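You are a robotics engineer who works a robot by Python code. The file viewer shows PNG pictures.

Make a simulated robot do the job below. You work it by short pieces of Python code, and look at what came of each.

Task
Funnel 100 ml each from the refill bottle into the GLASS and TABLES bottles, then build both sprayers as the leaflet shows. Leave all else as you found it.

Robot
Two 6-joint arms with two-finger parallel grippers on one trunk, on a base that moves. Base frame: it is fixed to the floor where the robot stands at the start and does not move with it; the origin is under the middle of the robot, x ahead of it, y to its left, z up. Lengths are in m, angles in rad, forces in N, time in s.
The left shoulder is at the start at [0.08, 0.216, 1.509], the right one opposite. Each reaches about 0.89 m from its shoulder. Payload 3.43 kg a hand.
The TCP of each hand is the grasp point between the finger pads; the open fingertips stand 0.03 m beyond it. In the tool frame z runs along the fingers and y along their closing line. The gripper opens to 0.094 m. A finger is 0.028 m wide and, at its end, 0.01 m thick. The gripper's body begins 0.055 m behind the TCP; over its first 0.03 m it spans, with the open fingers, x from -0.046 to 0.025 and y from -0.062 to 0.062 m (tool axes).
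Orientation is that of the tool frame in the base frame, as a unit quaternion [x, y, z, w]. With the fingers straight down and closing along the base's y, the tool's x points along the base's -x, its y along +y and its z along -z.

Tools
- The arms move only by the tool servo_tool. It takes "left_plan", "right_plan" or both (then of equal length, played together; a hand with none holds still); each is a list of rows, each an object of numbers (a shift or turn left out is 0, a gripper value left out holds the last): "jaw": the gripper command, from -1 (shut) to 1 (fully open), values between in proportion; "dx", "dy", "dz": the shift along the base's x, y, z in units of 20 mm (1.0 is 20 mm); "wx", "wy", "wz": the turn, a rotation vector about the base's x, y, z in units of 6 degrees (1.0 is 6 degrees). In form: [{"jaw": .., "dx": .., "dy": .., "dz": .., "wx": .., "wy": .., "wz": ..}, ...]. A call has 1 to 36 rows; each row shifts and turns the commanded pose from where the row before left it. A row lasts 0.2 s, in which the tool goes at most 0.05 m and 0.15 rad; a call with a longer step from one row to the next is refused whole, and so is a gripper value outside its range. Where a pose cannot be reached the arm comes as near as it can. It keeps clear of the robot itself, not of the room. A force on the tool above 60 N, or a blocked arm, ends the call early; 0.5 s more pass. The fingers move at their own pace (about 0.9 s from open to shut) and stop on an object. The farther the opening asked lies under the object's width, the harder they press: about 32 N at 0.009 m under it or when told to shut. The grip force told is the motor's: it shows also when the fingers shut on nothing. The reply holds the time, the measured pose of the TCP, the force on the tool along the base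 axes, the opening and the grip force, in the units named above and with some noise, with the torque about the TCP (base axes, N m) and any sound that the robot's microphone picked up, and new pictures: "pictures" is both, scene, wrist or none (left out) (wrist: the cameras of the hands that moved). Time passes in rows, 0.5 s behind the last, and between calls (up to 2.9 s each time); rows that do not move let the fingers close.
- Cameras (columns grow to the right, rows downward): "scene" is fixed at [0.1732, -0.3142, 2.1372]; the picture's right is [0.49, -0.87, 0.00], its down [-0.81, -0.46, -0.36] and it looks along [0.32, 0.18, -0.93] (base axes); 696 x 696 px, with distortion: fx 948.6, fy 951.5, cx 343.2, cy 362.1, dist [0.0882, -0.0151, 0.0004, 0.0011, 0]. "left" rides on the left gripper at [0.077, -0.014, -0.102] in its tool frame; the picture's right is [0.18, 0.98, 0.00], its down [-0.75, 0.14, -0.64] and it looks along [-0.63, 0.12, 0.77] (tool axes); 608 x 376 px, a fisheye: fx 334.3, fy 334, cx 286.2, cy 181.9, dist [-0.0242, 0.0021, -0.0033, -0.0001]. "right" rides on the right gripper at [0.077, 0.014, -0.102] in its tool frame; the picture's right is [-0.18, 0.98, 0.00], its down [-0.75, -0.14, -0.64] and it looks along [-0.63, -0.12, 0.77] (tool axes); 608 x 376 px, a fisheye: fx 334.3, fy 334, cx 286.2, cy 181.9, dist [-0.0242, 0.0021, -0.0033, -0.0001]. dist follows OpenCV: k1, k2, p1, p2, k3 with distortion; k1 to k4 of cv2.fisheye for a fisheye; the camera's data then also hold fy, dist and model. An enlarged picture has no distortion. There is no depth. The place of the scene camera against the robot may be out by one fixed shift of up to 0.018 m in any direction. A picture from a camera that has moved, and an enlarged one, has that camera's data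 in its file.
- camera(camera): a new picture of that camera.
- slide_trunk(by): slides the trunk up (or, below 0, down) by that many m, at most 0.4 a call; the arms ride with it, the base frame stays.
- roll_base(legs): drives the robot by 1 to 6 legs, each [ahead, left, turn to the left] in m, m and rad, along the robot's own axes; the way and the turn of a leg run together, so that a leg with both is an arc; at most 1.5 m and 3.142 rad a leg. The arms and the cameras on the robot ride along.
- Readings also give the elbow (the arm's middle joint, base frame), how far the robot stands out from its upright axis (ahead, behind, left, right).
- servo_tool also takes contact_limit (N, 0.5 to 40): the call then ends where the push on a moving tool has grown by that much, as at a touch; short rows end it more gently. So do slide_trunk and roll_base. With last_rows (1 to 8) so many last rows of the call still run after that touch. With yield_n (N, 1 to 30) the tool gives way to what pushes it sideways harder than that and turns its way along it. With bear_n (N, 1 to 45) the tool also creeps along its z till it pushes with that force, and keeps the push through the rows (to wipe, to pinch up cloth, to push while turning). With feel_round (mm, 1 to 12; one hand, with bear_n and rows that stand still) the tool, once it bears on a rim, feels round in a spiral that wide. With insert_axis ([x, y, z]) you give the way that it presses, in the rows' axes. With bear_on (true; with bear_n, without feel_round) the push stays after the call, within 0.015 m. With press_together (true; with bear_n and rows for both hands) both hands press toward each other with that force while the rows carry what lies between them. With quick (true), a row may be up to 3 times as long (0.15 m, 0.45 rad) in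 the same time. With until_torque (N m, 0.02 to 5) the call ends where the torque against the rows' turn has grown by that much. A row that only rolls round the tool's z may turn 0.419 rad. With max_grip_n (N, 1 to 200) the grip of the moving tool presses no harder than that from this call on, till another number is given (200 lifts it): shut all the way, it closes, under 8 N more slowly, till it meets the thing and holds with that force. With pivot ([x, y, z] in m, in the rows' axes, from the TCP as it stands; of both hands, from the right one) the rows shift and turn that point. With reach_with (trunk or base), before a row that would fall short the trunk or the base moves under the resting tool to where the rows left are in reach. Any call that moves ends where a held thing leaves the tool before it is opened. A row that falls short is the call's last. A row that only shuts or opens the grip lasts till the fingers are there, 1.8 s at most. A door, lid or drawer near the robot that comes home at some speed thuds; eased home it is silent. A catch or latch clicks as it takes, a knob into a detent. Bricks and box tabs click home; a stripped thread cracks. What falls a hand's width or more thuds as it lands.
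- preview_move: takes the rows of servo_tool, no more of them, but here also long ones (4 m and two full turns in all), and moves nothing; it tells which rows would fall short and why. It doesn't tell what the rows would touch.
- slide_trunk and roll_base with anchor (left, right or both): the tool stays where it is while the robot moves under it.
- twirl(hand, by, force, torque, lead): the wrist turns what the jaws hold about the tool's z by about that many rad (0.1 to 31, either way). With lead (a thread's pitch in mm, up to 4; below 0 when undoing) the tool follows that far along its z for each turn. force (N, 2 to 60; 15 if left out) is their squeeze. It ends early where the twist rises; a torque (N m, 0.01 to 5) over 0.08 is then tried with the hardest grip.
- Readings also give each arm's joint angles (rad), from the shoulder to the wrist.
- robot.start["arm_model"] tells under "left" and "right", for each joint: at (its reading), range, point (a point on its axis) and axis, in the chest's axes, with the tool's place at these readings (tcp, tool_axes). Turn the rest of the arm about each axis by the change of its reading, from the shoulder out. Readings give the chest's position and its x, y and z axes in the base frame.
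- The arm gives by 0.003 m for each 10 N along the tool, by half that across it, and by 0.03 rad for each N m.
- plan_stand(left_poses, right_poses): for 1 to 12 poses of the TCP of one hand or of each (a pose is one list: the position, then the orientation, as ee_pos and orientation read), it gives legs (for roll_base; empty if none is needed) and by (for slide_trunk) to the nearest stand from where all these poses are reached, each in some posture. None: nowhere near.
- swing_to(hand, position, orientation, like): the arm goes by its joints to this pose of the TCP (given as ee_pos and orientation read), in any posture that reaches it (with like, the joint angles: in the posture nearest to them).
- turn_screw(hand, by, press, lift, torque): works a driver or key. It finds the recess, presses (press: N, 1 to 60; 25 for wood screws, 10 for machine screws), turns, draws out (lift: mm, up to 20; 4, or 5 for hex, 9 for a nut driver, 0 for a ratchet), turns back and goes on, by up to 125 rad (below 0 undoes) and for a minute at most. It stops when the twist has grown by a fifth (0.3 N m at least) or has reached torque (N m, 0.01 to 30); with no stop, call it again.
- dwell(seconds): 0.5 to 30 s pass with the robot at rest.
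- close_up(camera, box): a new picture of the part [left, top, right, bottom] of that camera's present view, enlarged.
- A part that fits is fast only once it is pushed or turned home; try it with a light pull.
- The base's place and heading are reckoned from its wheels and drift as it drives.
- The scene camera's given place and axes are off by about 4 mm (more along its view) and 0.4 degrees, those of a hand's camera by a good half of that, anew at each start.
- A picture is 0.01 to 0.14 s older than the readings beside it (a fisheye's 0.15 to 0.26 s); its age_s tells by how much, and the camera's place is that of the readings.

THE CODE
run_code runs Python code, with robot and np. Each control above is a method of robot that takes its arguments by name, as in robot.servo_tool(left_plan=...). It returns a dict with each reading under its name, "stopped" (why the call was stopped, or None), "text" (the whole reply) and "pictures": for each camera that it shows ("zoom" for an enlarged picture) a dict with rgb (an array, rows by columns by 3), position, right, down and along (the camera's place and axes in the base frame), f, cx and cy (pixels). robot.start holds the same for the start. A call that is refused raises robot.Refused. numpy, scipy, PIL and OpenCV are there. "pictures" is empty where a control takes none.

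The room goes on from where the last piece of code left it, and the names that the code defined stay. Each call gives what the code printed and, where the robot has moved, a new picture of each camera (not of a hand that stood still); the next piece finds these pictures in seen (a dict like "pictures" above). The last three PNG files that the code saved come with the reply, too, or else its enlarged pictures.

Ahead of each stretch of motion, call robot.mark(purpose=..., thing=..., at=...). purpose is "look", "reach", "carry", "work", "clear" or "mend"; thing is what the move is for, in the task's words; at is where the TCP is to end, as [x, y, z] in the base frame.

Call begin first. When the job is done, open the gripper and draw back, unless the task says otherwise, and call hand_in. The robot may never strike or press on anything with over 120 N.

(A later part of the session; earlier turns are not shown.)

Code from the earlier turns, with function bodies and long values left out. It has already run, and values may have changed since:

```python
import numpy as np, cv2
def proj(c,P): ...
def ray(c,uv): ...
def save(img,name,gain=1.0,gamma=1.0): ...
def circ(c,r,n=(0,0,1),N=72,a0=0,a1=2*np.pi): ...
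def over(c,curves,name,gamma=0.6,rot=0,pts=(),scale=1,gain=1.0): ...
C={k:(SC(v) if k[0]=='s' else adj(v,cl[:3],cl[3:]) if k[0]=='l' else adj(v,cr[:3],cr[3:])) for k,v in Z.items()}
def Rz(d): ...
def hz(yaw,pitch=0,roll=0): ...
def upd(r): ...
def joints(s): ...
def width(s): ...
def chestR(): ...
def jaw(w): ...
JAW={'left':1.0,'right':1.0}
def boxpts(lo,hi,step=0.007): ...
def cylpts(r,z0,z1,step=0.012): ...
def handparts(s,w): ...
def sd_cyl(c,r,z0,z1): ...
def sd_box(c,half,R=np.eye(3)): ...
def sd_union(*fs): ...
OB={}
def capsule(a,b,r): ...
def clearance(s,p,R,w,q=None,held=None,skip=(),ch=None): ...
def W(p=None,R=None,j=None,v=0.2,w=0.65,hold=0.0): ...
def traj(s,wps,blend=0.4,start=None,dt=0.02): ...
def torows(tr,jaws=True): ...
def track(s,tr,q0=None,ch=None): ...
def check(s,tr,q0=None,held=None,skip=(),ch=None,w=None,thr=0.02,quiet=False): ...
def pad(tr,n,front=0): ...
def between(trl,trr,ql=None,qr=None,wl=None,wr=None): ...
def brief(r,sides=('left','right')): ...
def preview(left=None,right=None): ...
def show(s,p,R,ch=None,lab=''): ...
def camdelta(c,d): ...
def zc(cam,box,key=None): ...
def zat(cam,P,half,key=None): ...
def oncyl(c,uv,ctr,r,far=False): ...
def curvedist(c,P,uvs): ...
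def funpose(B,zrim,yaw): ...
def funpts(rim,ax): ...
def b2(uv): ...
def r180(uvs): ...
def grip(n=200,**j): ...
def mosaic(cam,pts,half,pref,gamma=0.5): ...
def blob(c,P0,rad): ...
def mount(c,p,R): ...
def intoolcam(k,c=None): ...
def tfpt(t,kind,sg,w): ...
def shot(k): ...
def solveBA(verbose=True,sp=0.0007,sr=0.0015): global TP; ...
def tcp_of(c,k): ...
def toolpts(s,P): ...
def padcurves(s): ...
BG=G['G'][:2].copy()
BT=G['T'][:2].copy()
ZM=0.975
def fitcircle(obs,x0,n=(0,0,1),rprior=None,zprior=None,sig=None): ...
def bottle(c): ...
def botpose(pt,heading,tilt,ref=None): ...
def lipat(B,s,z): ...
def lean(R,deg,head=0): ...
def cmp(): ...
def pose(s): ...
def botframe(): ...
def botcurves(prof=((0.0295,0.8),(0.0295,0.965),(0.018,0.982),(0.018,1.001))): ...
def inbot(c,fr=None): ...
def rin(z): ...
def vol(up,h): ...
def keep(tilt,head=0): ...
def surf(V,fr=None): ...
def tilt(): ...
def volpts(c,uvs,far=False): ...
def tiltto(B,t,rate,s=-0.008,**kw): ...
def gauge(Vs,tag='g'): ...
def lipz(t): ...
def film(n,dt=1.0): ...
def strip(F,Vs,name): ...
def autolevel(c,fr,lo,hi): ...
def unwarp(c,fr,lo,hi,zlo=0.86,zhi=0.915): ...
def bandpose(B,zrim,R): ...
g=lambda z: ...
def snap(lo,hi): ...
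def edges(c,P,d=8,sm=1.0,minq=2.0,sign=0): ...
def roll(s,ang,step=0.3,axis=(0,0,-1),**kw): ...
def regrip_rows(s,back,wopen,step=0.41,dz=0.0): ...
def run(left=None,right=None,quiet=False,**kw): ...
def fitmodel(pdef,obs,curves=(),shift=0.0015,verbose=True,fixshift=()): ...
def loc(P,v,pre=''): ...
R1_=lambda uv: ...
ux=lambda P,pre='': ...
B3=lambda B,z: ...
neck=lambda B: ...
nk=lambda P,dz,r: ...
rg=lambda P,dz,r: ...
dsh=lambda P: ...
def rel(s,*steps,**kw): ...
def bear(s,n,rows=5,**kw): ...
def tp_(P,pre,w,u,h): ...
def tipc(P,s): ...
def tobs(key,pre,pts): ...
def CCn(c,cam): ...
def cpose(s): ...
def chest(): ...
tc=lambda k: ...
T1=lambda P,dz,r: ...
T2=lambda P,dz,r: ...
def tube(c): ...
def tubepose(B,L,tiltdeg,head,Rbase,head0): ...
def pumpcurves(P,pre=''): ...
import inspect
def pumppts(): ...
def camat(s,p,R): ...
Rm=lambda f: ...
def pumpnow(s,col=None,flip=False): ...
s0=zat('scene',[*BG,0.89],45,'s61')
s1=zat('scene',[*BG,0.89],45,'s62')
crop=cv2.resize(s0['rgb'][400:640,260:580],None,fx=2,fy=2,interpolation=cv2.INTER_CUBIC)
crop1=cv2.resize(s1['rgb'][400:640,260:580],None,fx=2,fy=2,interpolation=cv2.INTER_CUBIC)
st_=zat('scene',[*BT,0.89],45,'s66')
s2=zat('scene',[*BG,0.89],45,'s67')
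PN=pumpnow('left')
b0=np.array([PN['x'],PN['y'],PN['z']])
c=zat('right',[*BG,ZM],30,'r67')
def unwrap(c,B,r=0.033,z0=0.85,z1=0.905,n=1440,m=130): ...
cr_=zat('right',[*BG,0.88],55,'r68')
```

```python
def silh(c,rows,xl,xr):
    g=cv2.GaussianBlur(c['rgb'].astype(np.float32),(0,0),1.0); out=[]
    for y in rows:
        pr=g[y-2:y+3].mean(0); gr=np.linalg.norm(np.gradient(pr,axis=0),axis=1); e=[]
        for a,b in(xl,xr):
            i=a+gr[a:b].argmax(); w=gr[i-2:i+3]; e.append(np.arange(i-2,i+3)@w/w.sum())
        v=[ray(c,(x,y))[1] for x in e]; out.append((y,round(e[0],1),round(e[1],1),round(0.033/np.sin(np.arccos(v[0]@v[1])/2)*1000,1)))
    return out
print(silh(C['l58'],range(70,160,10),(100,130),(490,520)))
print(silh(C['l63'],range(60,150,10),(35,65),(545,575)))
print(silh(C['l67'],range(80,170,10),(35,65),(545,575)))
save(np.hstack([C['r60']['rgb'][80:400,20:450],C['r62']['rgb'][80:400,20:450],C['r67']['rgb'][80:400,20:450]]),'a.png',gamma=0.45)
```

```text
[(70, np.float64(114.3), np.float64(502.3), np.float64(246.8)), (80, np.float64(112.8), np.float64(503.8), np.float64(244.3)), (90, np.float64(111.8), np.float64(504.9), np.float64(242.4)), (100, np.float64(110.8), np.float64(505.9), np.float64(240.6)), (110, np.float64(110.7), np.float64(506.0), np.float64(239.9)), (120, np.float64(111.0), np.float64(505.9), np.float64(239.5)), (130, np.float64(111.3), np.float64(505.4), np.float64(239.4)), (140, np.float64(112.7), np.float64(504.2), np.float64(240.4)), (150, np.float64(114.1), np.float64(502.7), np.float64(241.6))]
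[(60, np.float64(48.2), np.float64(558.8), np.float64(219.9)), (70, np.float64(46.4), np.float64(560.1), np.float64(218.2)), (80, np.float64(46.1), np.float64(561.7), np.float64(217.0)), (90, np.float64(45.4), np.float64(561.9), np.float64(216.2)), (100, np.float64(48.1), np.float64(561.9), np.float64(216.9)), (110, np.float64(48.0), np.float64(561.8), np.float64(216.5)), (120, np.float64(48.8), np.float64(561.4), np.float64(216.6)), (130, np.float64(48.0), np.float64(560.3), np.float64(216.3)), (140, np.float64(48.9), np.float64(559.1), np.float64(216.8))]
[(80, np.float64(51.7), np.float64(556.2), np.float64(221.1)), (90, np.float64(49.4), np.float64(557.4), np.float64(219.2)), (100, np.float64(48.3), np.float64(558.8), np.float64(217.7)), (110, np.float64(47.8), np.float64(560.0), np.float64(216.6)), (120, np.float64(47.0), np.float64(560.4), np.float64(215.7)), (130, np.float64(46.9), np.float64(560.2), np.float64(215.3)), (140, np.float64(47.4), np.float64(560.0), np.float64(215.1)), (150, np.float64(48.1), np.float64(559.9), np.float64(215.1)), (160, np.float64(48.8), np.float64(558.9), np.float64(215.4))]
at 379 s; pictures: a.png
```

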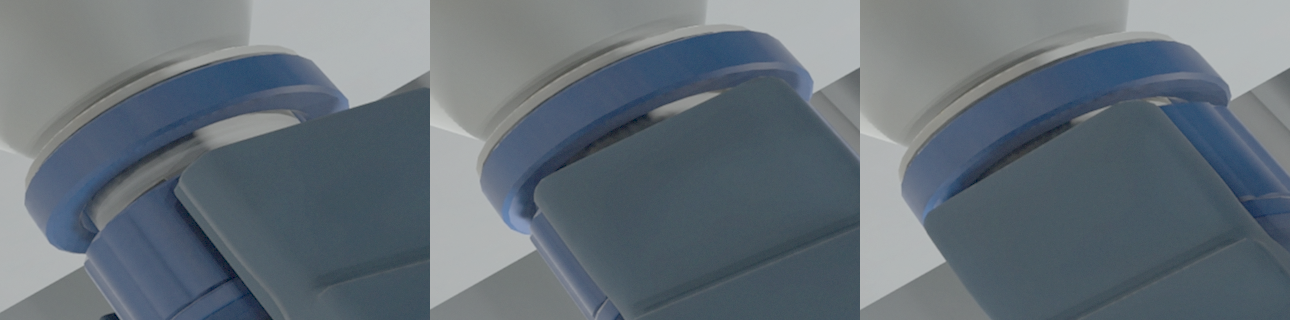

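```python
pL,RL=pose('left'); pR,RR=pose('right')
print(inspect.getclosurevars(OB['stand']).nonlocals, inspect.getclosurevars(OB['table']).nonlocals)
BGn=np.array([0.4826,0.1368])
for h,pt,zz in[(35,22,0.879),(42,22,0.879),(38,28,0.879),(28,22,0.879)]:
    Rh=hz(h,pt); Ph=np.r_[BGn,zz]-Rh[:,2]*0.017; Ppre=Ph-Rh[:,2]*0.05
    trR=traj('right',[W([0.46,-0.085,1.035],hz((h+40)/2,50),j=jaw(0.06),v=0.15),W([0.405,0.0,0.99],hz(h,32),j=jaw(0.088),v=0.15),W(Ppre+[0,0,0.01],Rh,v=0.15),W(Ph,Rh,v=0.08,hold=0.2)])
    print(h,pt); qR=check('right',trR,thr=0.025); between([(pL,RL,-0.27)],trR); preview(right=trR)
```

```text
{'R': array([[ 0.9932, -0.1167,  0.    ],
       [ 0.1167,  0.9932,  0.    ],
       [ 0.    ,  0.    ,  1.    ]]), 'c': array([0.493 , 0.0667, 0.8255]), 'half': array([0.05  , 0.1245, 0.0255])} {'R': array([[ 0.993 , -0.1184,  0.    ],
       [ 0.1184,  0.993 ,  0.    ],
       [ 0.    ,  0.    ,  1.    ]]), 'c': array([0.628, 0.022, 0.785]), 'half': array([0.236, 0.458, 0.015])}
35 22
right rows 18 ikerr 0.0000@12 margin 0.30 max dq 0.46 q_end [-1.14 -0.12  0.    1.2  -1.67 -0.49  1.9 ]
   near: [('fing', 'tables', np.float64(9.6), 10), ('fing', 'glass', np.float64(9.9), 18), ('fing', 'stand', np.float64(10.1), 17)]
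   between arms (np.float64(0.0281), 18, 'fing', 'body')
   preview: right hand would fall short: row 9, 10, 11, 12, 13 (row 9: the arm would meet the robot's body; short by 0.025 m and 0.035 rad; no clear posture reaches the last pose from here; it does with the base 0.0 m ahead and 0.1 to the left; it does with the tool turned by [-0.157, 0.209, 0.0] rad about the base axes; with reach_with the robot looks for a place from which the rows are in reach)
42 22
right rows 18 ikerr 0.0000@13 margin 0.30 max dq 0.43 q_end [-1.05 -0.14  0.    1.22 -1.86 -0.3   1.99]
   near: [('fing', 'tables', np.float64(5.9), 10), ('fing', 'glass', np.float64(9.8), 16), ('fing', 'stand', np.float64(10.1), 17), ('cam', 'table', np.float64(23.4), 18)]
   between arms (np.float64(0.0266), 17, 'fing', 'body')
   preview: right hand would fall short: row 12 (row 12: the arm would meet the robot's body; short by 0.016 m and 0.017 rad; another posture of the arm reaches the last pose; with reach_with the robot looks for a place from which the rows are in reach)
38 28
right rows 18 ikerr 0.0000@2 margin 0.30 max dq 0.44 q_end [-1.09 -0.14  0.    1.3  -1.28 -0.39  1.47]
   near: [('fing', 'tables', np.float64(8.3), 10), ('fing', 'stand', np.float64(9.5), 18), ('fing', 'glass', np.float64(9.9), 18), ('body', 'glass', np.float64(24.5), 18)]
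   between arms (np.float64(0.0186), 18, 'fing', 'body')
   preview: right hand would fall short: row 10, 11, 12 (row 10: the arm would meet the robot's body; short by 0.022 m and 0.017 rad; another posture of the arm reaches the last pose; with reach_with the robot looks for a place from which the rows are in reach)
28 22
right rows 18 ikerr 0.0000@9 margin 0.30 max dq 0.49 q_end [-1.22 -0.08  0.    1.16 -1.56 -0.66  1.88]
   near: [('fing', 'glass', np.float64(10.0), 15), ('fing', 'stand', np.float64(10.1), 17), ('fing', 'tables', np.float64(13.8), 10)]
   between arms (np.float64(0.0297), 17, 'fing', 'body')
   preview: right hand would fall short: row 8, 9, 10, 11, 12, 13 (row 8: the arm would meet the robot's body; short by 0.021 m and 0.052 rad; no clear posture reaches the last pose from here; it does with the base 0.0 m ahead and 0.1 to the left; it does with the tool turned by [-0.017, 0.192, 0.175] rad about the base axes; with reach_with the robot looks for a place from which the rows are in reach)
at 379 s; pictures: scene
```

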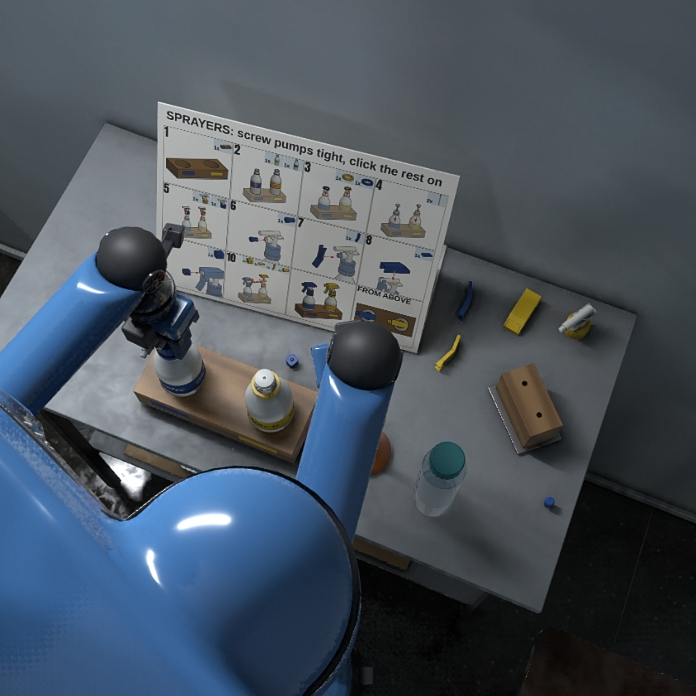

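```python
def regrip_pump(s,head,back=np.pi,dz=0.0015,sh=0.013,close=True):
    d=Rz(head)[:,0]*sh/0.02; n=int(np.ceil(abs(back)/0.41)); w=back/n/np.radians(6)
    rows=[dict(jaw=1.0),dict(dx=float(d[0]),dy=float(d[1]),dz=dz/0.02)]+[dict(wz=float(w))]*n+[dict(dx=float(-d[0]),dy=float(-d[1]),jaw=jaw(0.06)),{}]
    if close: rows+=[dict(jaw=-1.0)]
    r=upd(robot.servo_tool(**{s+'_plan':rows},max_grip_n=200)); JAW[s]=rows[-1].get('jaw',jaw(0.06)); brief(r,(s,)); return r
robot.mark(purpose='work',thing='blue pump',at=pL.tolist())
r=regrip_pump('left',182.3)
PN=pumpnow('left',flip=True); print(PN); b0=np.array([PN['x'],PN['y'],PN['z']])
c=zat('left',[*BG,0.97],70,'l69'); over(c,pumpcurves(PN),'a.png',gamma=0.5)
s3=zat('scene',[*BG,0.89],45,'s69'); save(s3['rgb'],'b.png',gamma=0.7)
c=zat('right',[*BG,ZM],30,'r69'); save(c['rgb'],'c.png',gamma=0.45)
```

```text
left p [0.4854 0.1351 0.9981] F [-0.5, -0.3, 0.5] T [0.01, 0.03, 0.0] w 0.0344 g 32.3 q [-0.28 -0.18  0.    2.05 -0.   -1.86  0.33]
t 383.8 stopped: None | left joints allow a turn about the tool's z of: [3.316, -2.618] | chest [0.1299, -0.0005, 1.5078]
{'x': np.float64(0.48276119302633724), 'y': np.float64(0.13697010032176546), 'z': np.float64(0.9599000646911305), 'a': np.float64(-177.50639231792016)}
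at 384 s; pictures: scene, left, a.png, b.png, c.png
```

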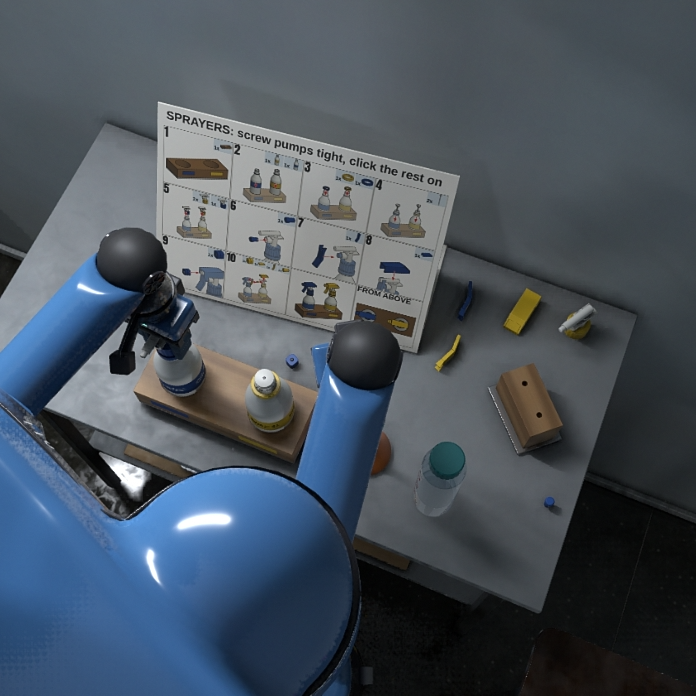

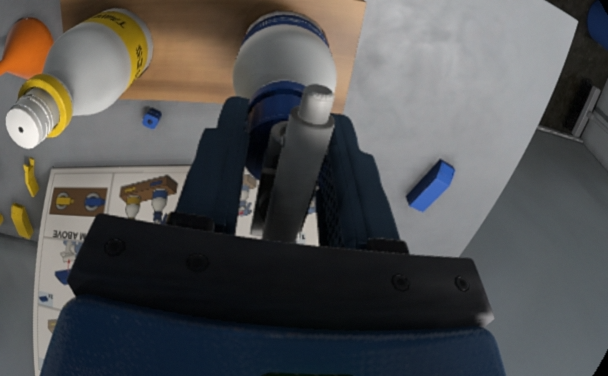

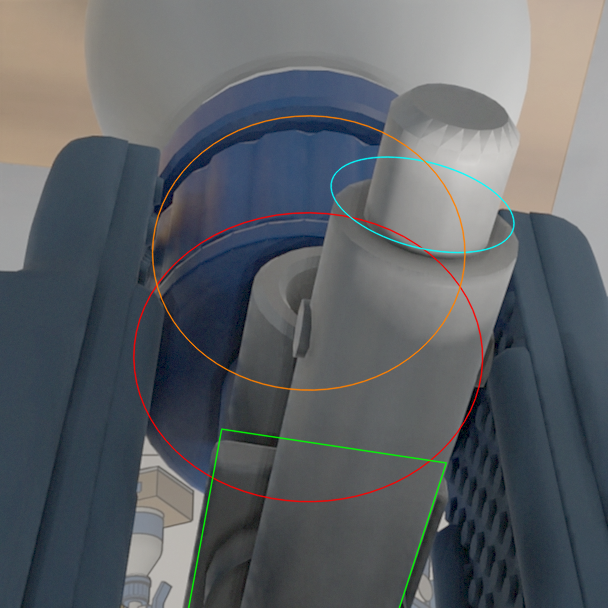

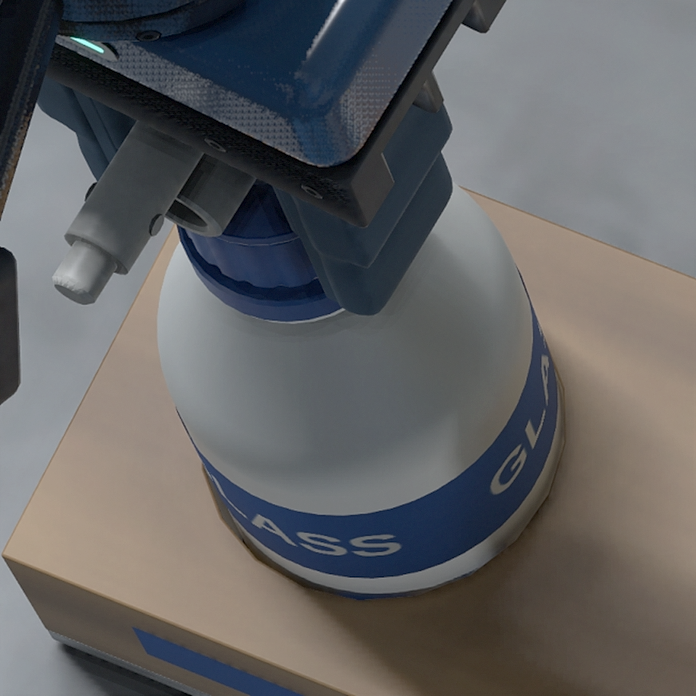

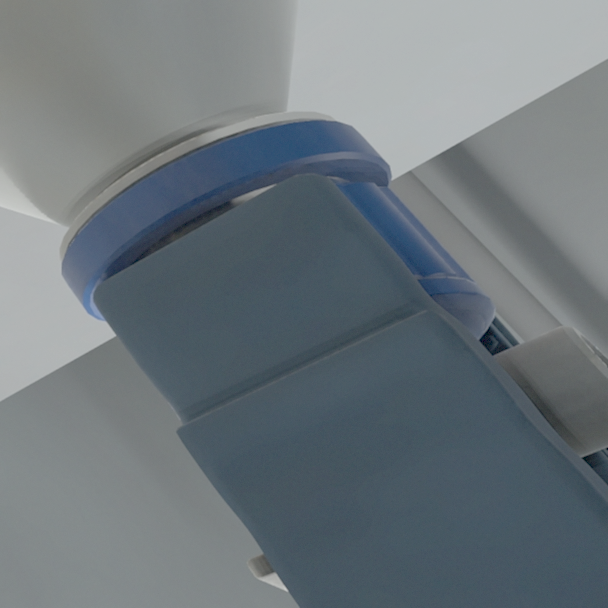

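```python
robot.mark(purpose='work',thing='blue pump',at=pose('left')[0].tolist())
r=bear('left',22,rows=3)
r=roll('left',1.5,step=0.19,bear_n=22,until_torque=0.4)
PN=pumpnow('left',flip=True); print(PN)
s4=zat('scene',[*BG,0.89],45,'s70')
save(np.vstack([unwrap(C[k],BG) for k in('s61','s69','s70')])[:,560:1300],'a.png',gamma=0.55)
c=zat('left',[*BG,0.97],70,'l70'); save(c['rgb'],'b.png',gamma=0.5)
c=zat('right',[*BG,ZM],30,'r70'); save(c['rgb'],'c.png',gamma=0.45)
```

```text
left p [0.4856 0.1347 0.998 ] F [-2.2, 1.8, 20.7] T [0.12, 0.23, -0.01] w 0.0344 g 32.3 q [-0.28 -0.18  0.    2.04 -0.   -1.86  0.33]
t 384.7 stopped: None | left joints allow a turn about the tool's z of: [3.316, -2.618] | chest [0.1284, -0.001, 1.509]
   cam [0.4818 0.1359 0.9945] [-0.44, 0.66, 16.43]
left p [0.4857 0.1349 0.9973] F [0.0, 1.8, 21.1] T [0.02, 0.13, 0.02] w 0.0344 g 31.7 q [-0.28 -0.18  0.    2.04  0.   -1.86 -1.18]
right p [ 0.5531 -0.1028  1.039 ] F [1.1, 0.5, -0.3] T [0.03, -0.02, -0.02] w 0.0598 g 0.1 q [-0.23 -0.13  0.    2.09  0.16 -1.65 -0.43]
t 386.8 stopped: None | left joints allow a turn about the tool's z of: [1.745, -4.189] | chest [0.128, -0.0011, 1.5089]
   turned 1.501 cam z [0.4832 0.1368 0.9963] [ 0.5482 -0.1018  1.0404]
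{'x': np.float64(0.4834054242599109), 'y': np.float64(0.13677210406540194), 'z': np.float64(0.9614554137575093), 'a': np.float64(96.84246401119678)}
at 387 s; pictures: scene, left, a.png, b.png, c.png
```

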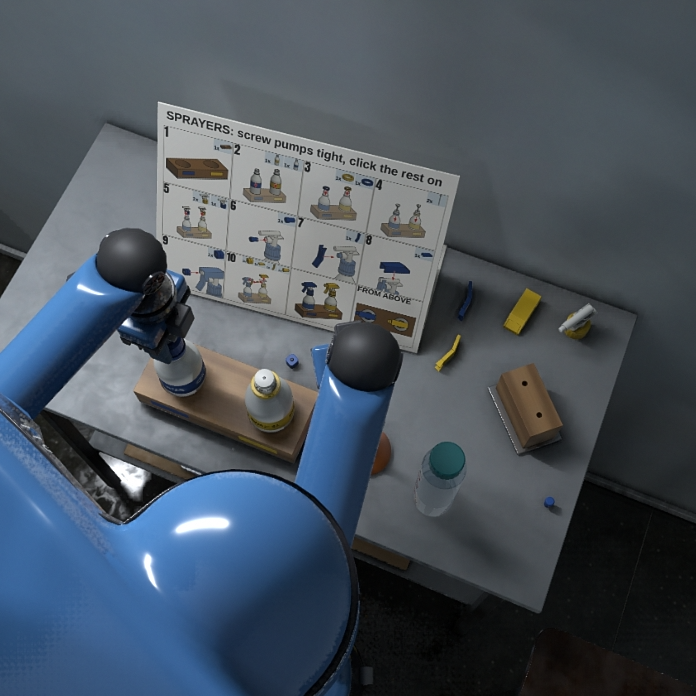

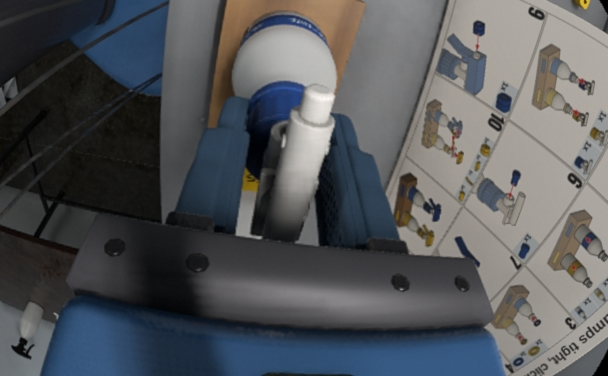

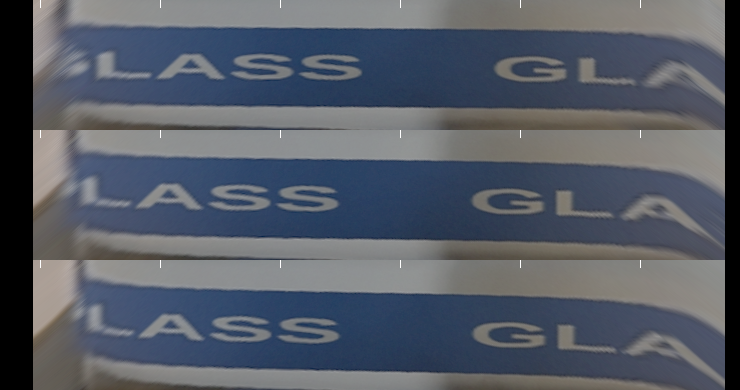

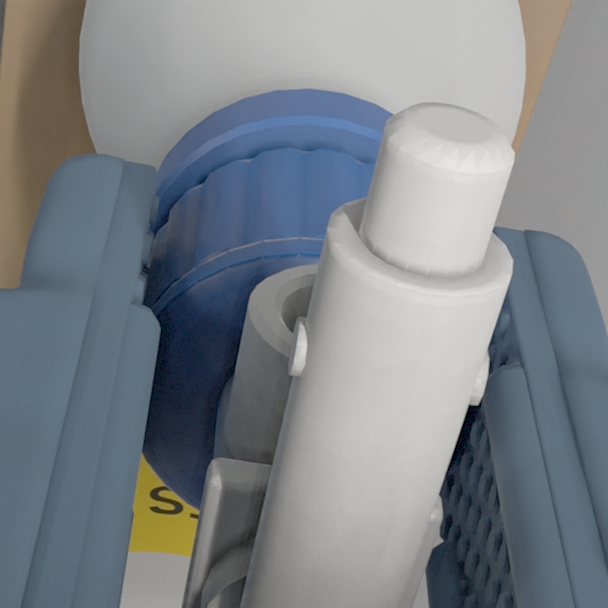

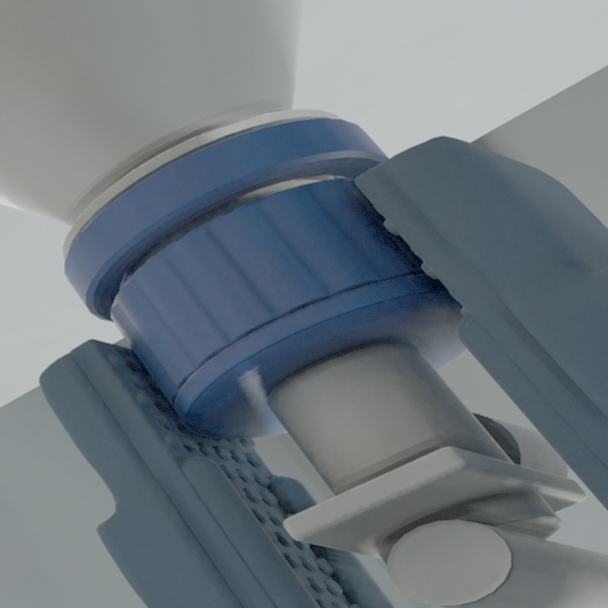

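```python
robot.mark(purpose='work',thing='blue pump',at=pose('left')[0].tolist())
r=roll('left',1.7,step=0.19,bear_n=22,until_torque=0.4)
PN=pumpnow('left',flip=True); print(PN)
s4=zat('scene',[*BG,0.89],45,'s71')
save(np.vstack([unwrap(C[k],BG) for k in('s61','s70','s71')])[:,560:1300],'a.png',gamma=0.55)
c=zat('left',[*BG,0.97],70,'l71'); save(c['rgb'],'b.png',gamma=0.5)
c=zat('right',[*BG,ZM],30,'r71'); save(np.hstack([C['r70']['rgb'],c['rgb']]),'c.png',gamma=0.45)
```

```text
left p [0.486  0.135  0.9953] F [1.7, 1.9, 21.5] T [-0.09, 0.16, 0.03] w 0.0344 g 32.2 q [-0.28 -0.18  0.    2.04 -0.   -1.86 -2.87]
right p [ 0.5534 -0.103   1.039 ] F [-0.5, -0.1, 0.3] T [-0.01, -0.01, 0.0] w 0.0598 g 0.1 q [-0.23 -0.13  0.    2.09  0.16 -1.65 -0.43]
t 389.0 stopped: None | left joints allow a turn about the tool's z of: [0.0, -5.76] | chest [0.1284, -0.0015, 1.5089]
   turned 1.696 cam z [0.483  0.1368 0.9957] [ 0.5484 -0.102   1.0404]
{'x': np.float64(0.48307959073273227), 'y': np.float64(0.1368310905274207), 'z': np.float64(0.9609475557096225), 'a': np.float64(-0.7478347410539454)}
at 389 s; pictures: scene, left, a.png, b.png, c.png
```

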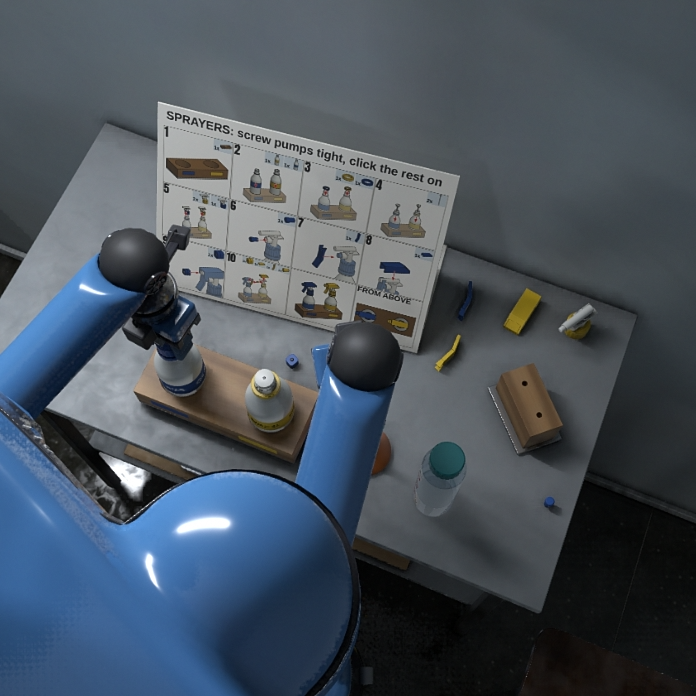

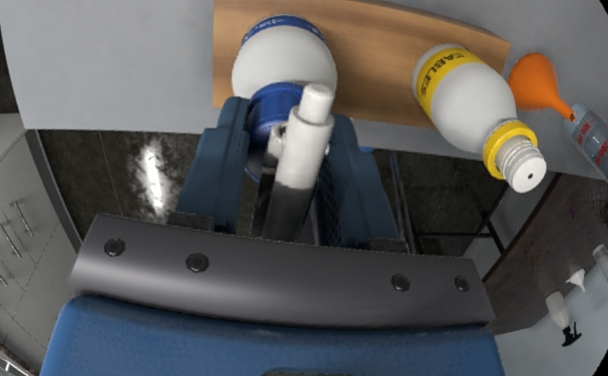

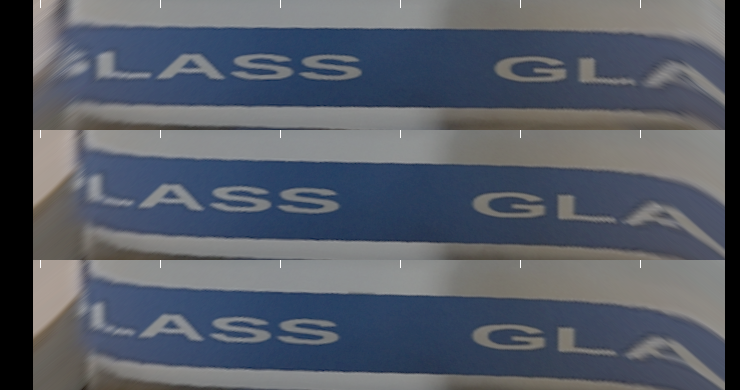

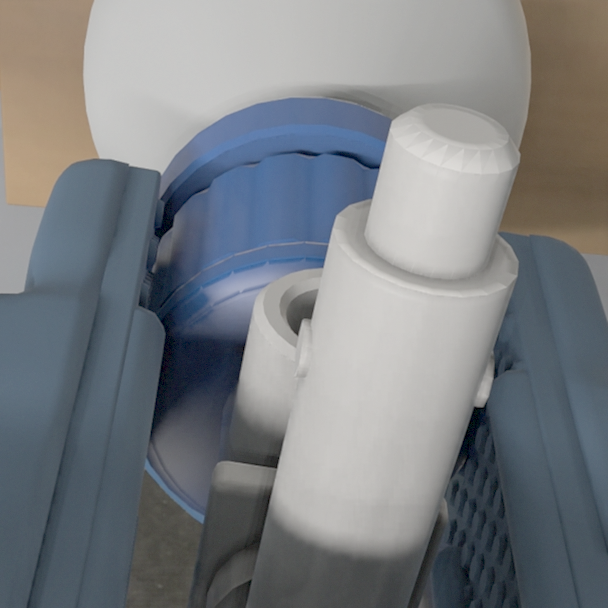

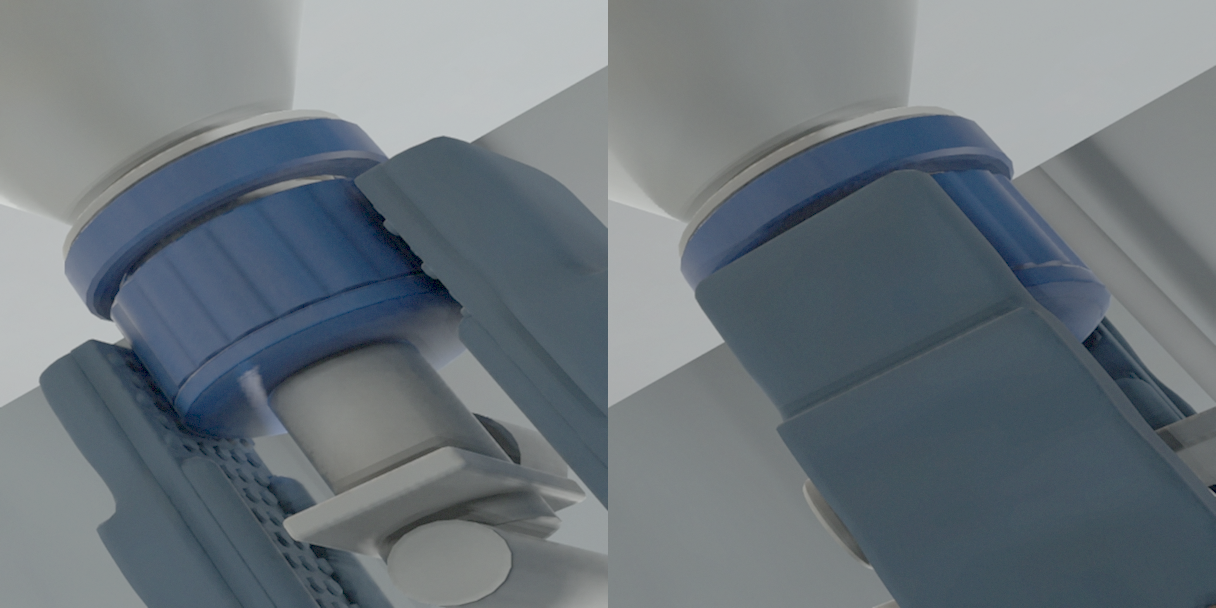

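```python
robot.mark(purpose='work',thing='blue pump',at=pose('left')[0].tolist())
r=upd(robot.servo_tool(left_plan=[dict(dz=0.0075/0.02)])); brief(r,('left',)); print(pose('left')[0])
```

```text
left p [0.4869 0.1354 0.9948] F [1.2, -0.7, 1.6] T [-0.08, -0.09, 0.02] w 0.0344 g 31.9 q [-0.28 -0.18  0.    2.04 -0.   -1.86 -2.88]
t 389.7 stopped: None | left joints allow a turn about the tool's z of: [0.0, -5.76] | chest [0.1307, -0.0015, 1.5092]
[0.4829 0.1362 0.9952]
at 390 s; pictures: scene
```

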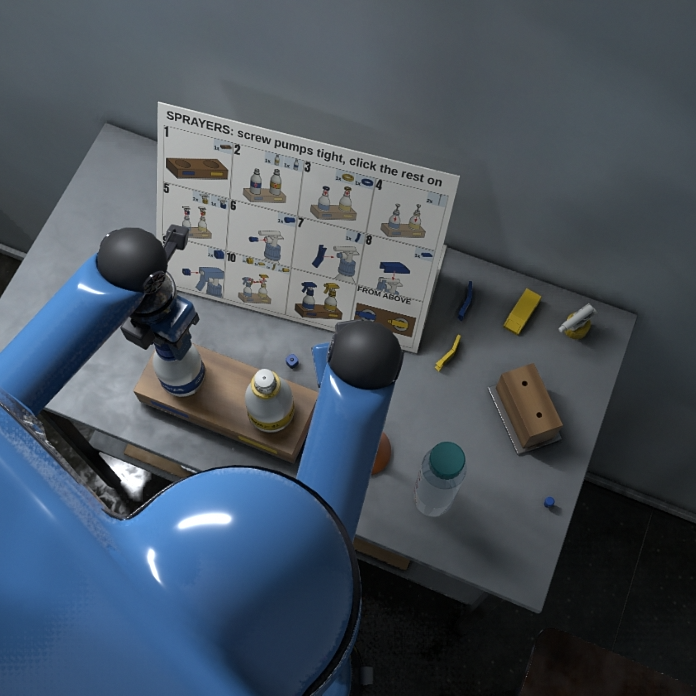

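```python
robot.mark(purpose='work',thing='blue pump',at=pose('left')[0].tolist())
r=regrip_pump('left',-0.7,dz=0.0008)
r=roll('left',3.15,step=0.21,bear_n=20,until_torque=0.4)
PN=pumpnow('left'); print(PN)
s4=zat('scene',[*BG,0.89],45,'s72')
save(np.vstack([unwrap(C[k],BG) for k in('s61','s71','s72')])[:,560:1300],'a.png',gamma=0.55)
c=zat('left',[*BG,0.97],70,'l72'); save(c['rgb'],'b.png',gamma=0.5)
c=zat('right',[*BG,ZM],30,'r72'); save(np.hstack([C['r71']['rgb'],c['rgb']]),'c.png',gamma=0.45)
```

```text
left p [0.4844 0.135  0.995 ] F [-0.9, -0.1, 0.6] T [-0.02, -0.04, 0.0] w 0.0344 g 32.1 q [-0.28 -0.18  0.    2.04  0.   -1.85  0.27]
t 394.1 stopped: None | left joints allow a turn about the tool's z of: [3.142, -2.618] | chest [0.1308, -0.0014, 1.5094]
left p [0.4848 0.1356 0.9942] F [-2.5, 1.3, 21.4] T [0.05, 0.2, 0.05] w 0.0344 g 32.4 q [-0.28 -0.18  0.    2.03 -0.   -1.86 -2.88]
right p [ 0.5533 -0.1016  1.0395] F [0.7, 0.3, 0.1] T [0.01, 0.02, 0.01] w 0.0598 g 0.1 q [-0.23 -0.13  0.    2.09  0.16 -1.65 -0.43]
t 397.6 stopped: None | left joints allow a turn about the tool's z of: [0.0, -5.76] | chest [0.1273, -0.0017, 1.5085]
   turned 3.147 cam z [0.4816 0.1368 0.9918] [ 0.5485 -0.1009  1.0407]
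{'x': np.float64(0.48147559991549294), 'y': np.float64(0.13688646492563566), 'z': np.float64(0.9569763161749872), 'a': np.float64(179.07652632584413)}
at 398 s; pictures: scene, a.png, b.png, c.png
```

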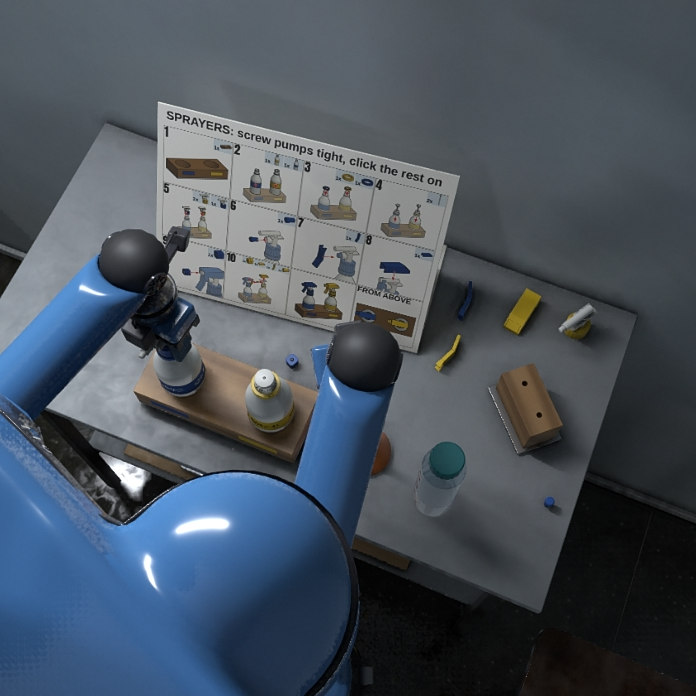

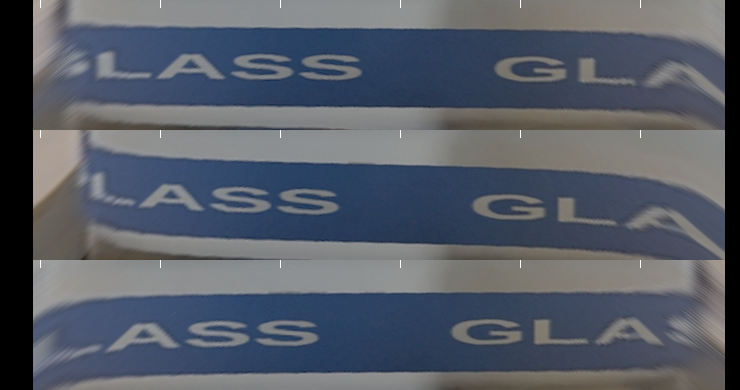

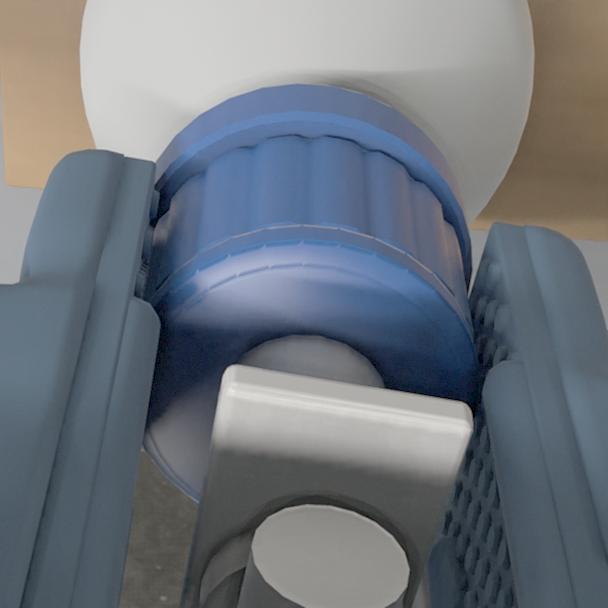

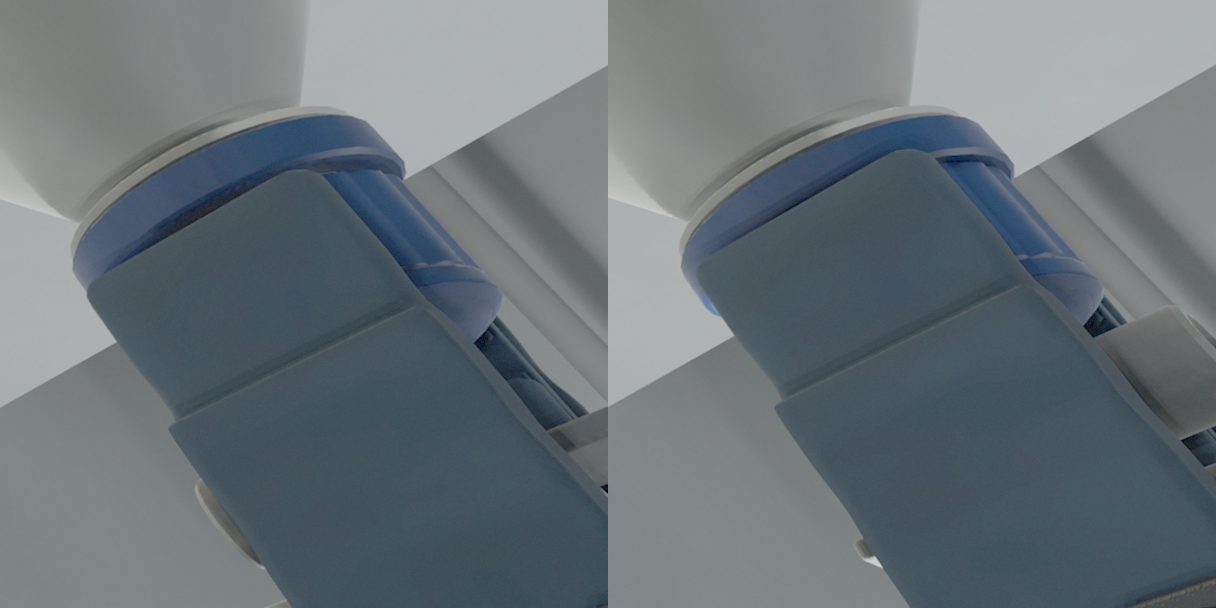

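```python
robot.mark(purpose='work',thing='blue pump',at=pose('left')[0].tolist())
r=upd(robot.servo_tool(left_plan=[dict(dz=0.0075/0.02)])); brief(r,('left',))
r=regrip_pump('left',179.1,dz=0.0018)
r=roll('left',2.0,step=0.15,bear_n=22,until_torque=0.35)
PN=pumpnow('left',flip=True); print(PN)
s4=zat('scene',[*BG,0.89],45,'s73')
save(np.vstack([unwrap(C[k],BG) for k in('s61','s72','s73')])[:,560:1300],'a.png',gamma=0.55)
c=zat('left',[*BG,0.97],70,'l73'); save(c['rgb'],'b.png',gamma=0.5)
c=zat('right',[*BG,ZM],30,'r73'); save(np.hstack([C['r70']['rgb'],c['rgb']]),'c.png',gamma=0.45)
```

```text
left p [0.4851 0.1355 0.9937] F [0.0, -0.6, 0.0] T [0.0, -0.12, 0.02] w 0.0344 g 31.5 q [-0.28 -0.18  0.    2.04 -0.   -1.86 -2.88]
t 398.2 stopped: None | left joints allow a turn about the tool's z of: [0.0, -5.76] | chest [0.1306, -0.0006, 1.5089]
left p [0.484  0.135  0.9952] F [-0.3, 0.6, 0.4] T [-0.02, -0.02, 0.02] w 0.0344 g 31.8 q [-0.28 -0.18  0.    2.04  0.   -1.86  0.26]
t 402.7 stopped: None | left joints allow a turn about the tool's z of: [3.142, -2.618] | chest [0.1288, 0.0008, 1.5086]
left p [0.4844 0.1346 0.9949] F [-0.4, 0.3, 22.8] T [0.06, 0.23, 0.2] w 0.0344 g 31.9 q [-0.28 -0.18  0.    2.04  0.   -1.86 -1.73]
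right p [ 0.5539 -0.1027  1.0389] F [-0.6, -1.0, 0.3] T [-0.04, -0.01, -0.02] w 0.0598 g 0.1 q [-0.23 -0.13  0.    2.09  0.16 -1.65 -0.43]
t 407.5 stopped: None | left joints allow a turn about the tool's z of: [1.222, -4.712] | chest [0.1282, -0.0016, 1.5084]
   turned 1.995 cam z [0.4829 0.1363 0.9931] [ 0.5489 -0.101   1.0406]
{'x': np.float64(0.4829672823077992), 'y': np.float64(0.1360217844845337), 'z': np.float64(0.9583490724946563), 'a': np.float64(64.74931755043077)}
at 407 s; pictures: scene, left, a.png, b.png, c.png
```

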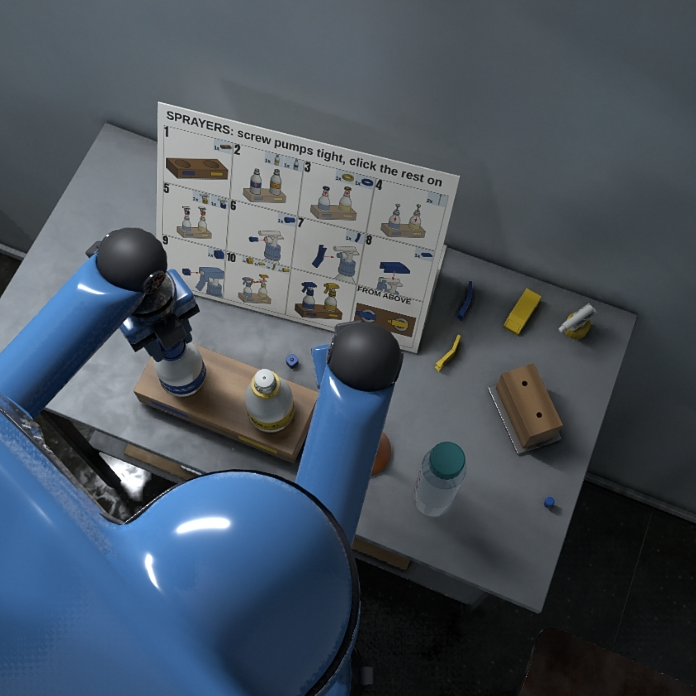

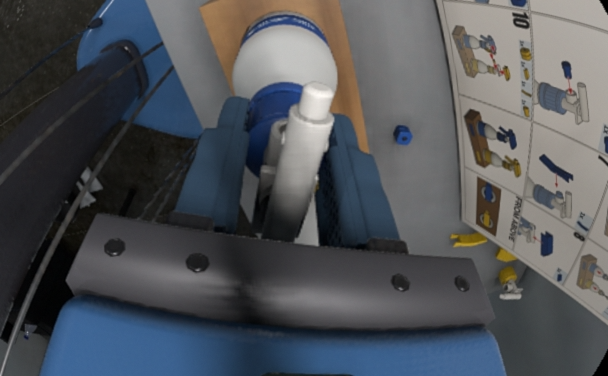

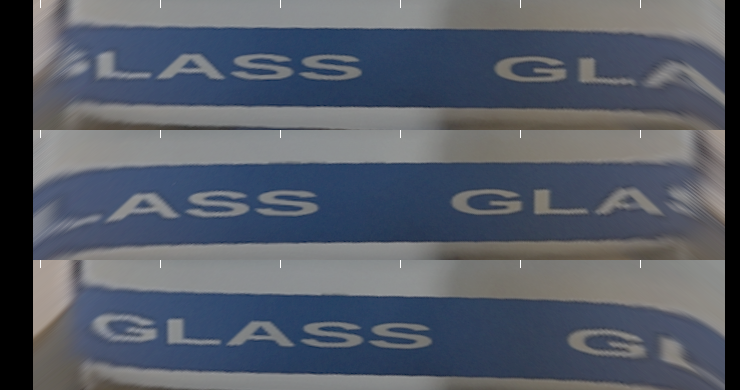

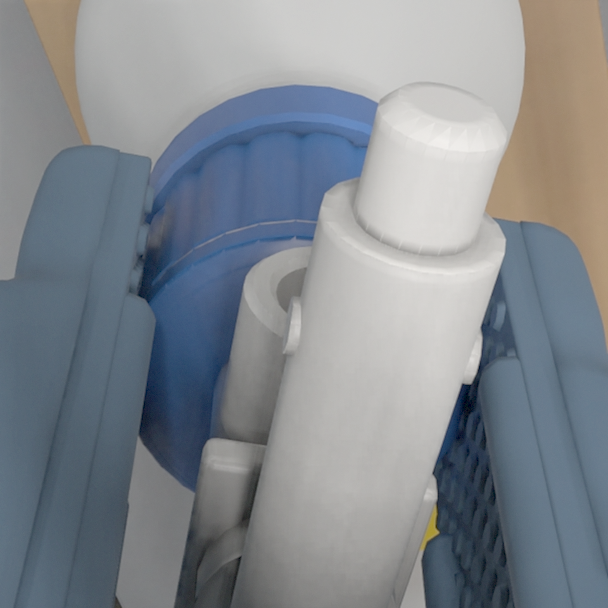

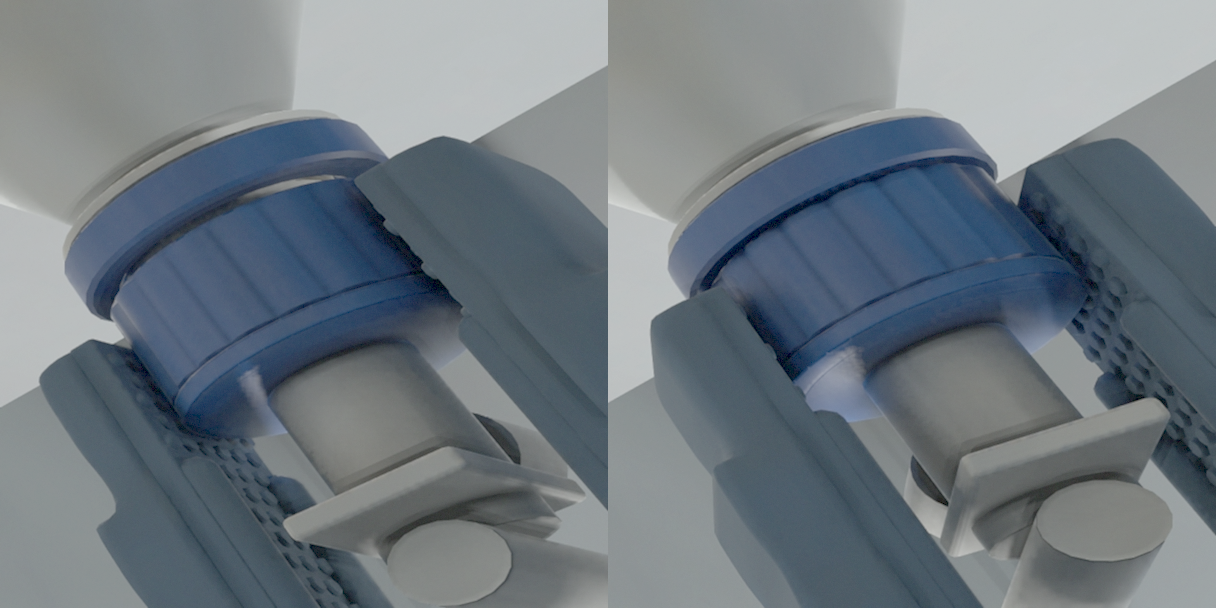

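```python
pL,RL=pose('left'); pR,RR=pose('right'); print(pL)
BGn=pL[:2].copy()
def pv(**k):
    n=max(len(t) for t in k.values())-1
    t=robot.preview_move(**{s+'_plan':torows(pad(tr,n))[:36] for s,tr in k.items()})['text']
    return 'ok' if 'every row is in reach' in t else t[:170]
for h,pt in[(40,25),(44,25),(48,25),(44,30),(48,30)]:
    Rh=hz(h,pt); Ph=np.r_[BGn,0.879]-Rh[:,2]*0.017; u=Rz(h)[:,0]
    trR=traj('right',[W([0.47,-0.07,1.05],hz(h,58),j=jaw(0.06),v=0.15),W([0.44,0.02,1.035],hz(h,50),v=0.15),W(Ph-u*0.045+[0,0,0.07],hz(h,pt+10),j=jaw(0.086),v=0.15),W(Ph-u*0.015+[0,0,0.015],Rh,v=0.1),W(Ph,Rh,v=0.06,hold=0.2)])
    print(h,pt); qR=check('right',trR,thr=0.02); between([(pL,RL,-0.27)],trR); print('   ',pv(right=trR))
```

```text
[0.4829 0.1363 0.9931]
40 25
right rows 18 ikerr 0.0000@6 margin 0.28 max dq 0.28 q_end [-1.07 -0.14  0.    1.26 -1.54 -0.33  1.7 ]
   near: [('fing', 'glass', np.float64(9.5), 15), ('fing', 'stand', np.float64(9.8), 17), ('fing', 'tables', np.float64(13.0), 8)]
   between arms (np.float64(0.0181), 10, 'fing', 'fing')
    ok
44 25
right rows 18 ikerr 0.0000@8 margin 0.28 max dq 0.36 q_end [-1.01 -0.15  0.    1.27 -1.59 -0.22  1.7 ]
   near: [('fing', 'glass', np.float64(9.4), 15), ('fing', 'stand', np.float64(9.8), 18), ('fing', 'tables', np.float64(12.4), 8)]
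   between arms (np.float64(0.0204), 10, 'fing', 'fing')
    ok
48 25
right rows 18 ikerr 0.0000@9 margin 0.29 max dq 0.48 q_end [-0.96 -0.16  0.    1.28 -1.7  -0.11  1.76]
   near: [('fing', 'glass', np.float64(9.3), 15), ('fing', 'stand', np.float64(9.8), 18), ('fing', 'tables', np.float64(11.0), 15), ('body', 'tables', np.float64(18.9), 17)]
   between arms (np.float64(0.0226), 10, 'fing', 'fing')
    ok
44 30
right rows 18 ikerr 0.0000@5 margin 0.28 max dq 0.19 q_end [-1.   -0.16  0.    1.34 -0.96 -0.25  1.07]
   near: [('fing', 'stand', np.float64(9.4), 17), ('fing', 'glass', np.float64(9.4), 18), ('fing', 'tables', np.float64(12.8), 8)]
   between arms (np.float64(0.0183), 18, 'fing', 'body')
    ok
48 30
right rows 18 ikerr 0.0000@12 margin 0.29 max dq 0.14 q_end [-0.95 -0.16  0.    1.34 -0.64 -0.17  0.69]
   near: [('fing', 'glass', np.float64(9.3), 18), ('fing', 'stand', np.float64(9.4), 17), ('fing', 'tables', np.float64(11.2), 15), ('body', 'tables', np.float64(18.9), 16)]
   between arms (np.float64(0.02), 18, 'fing', 'body')
    ok
at 407 s; pictures: scene
```

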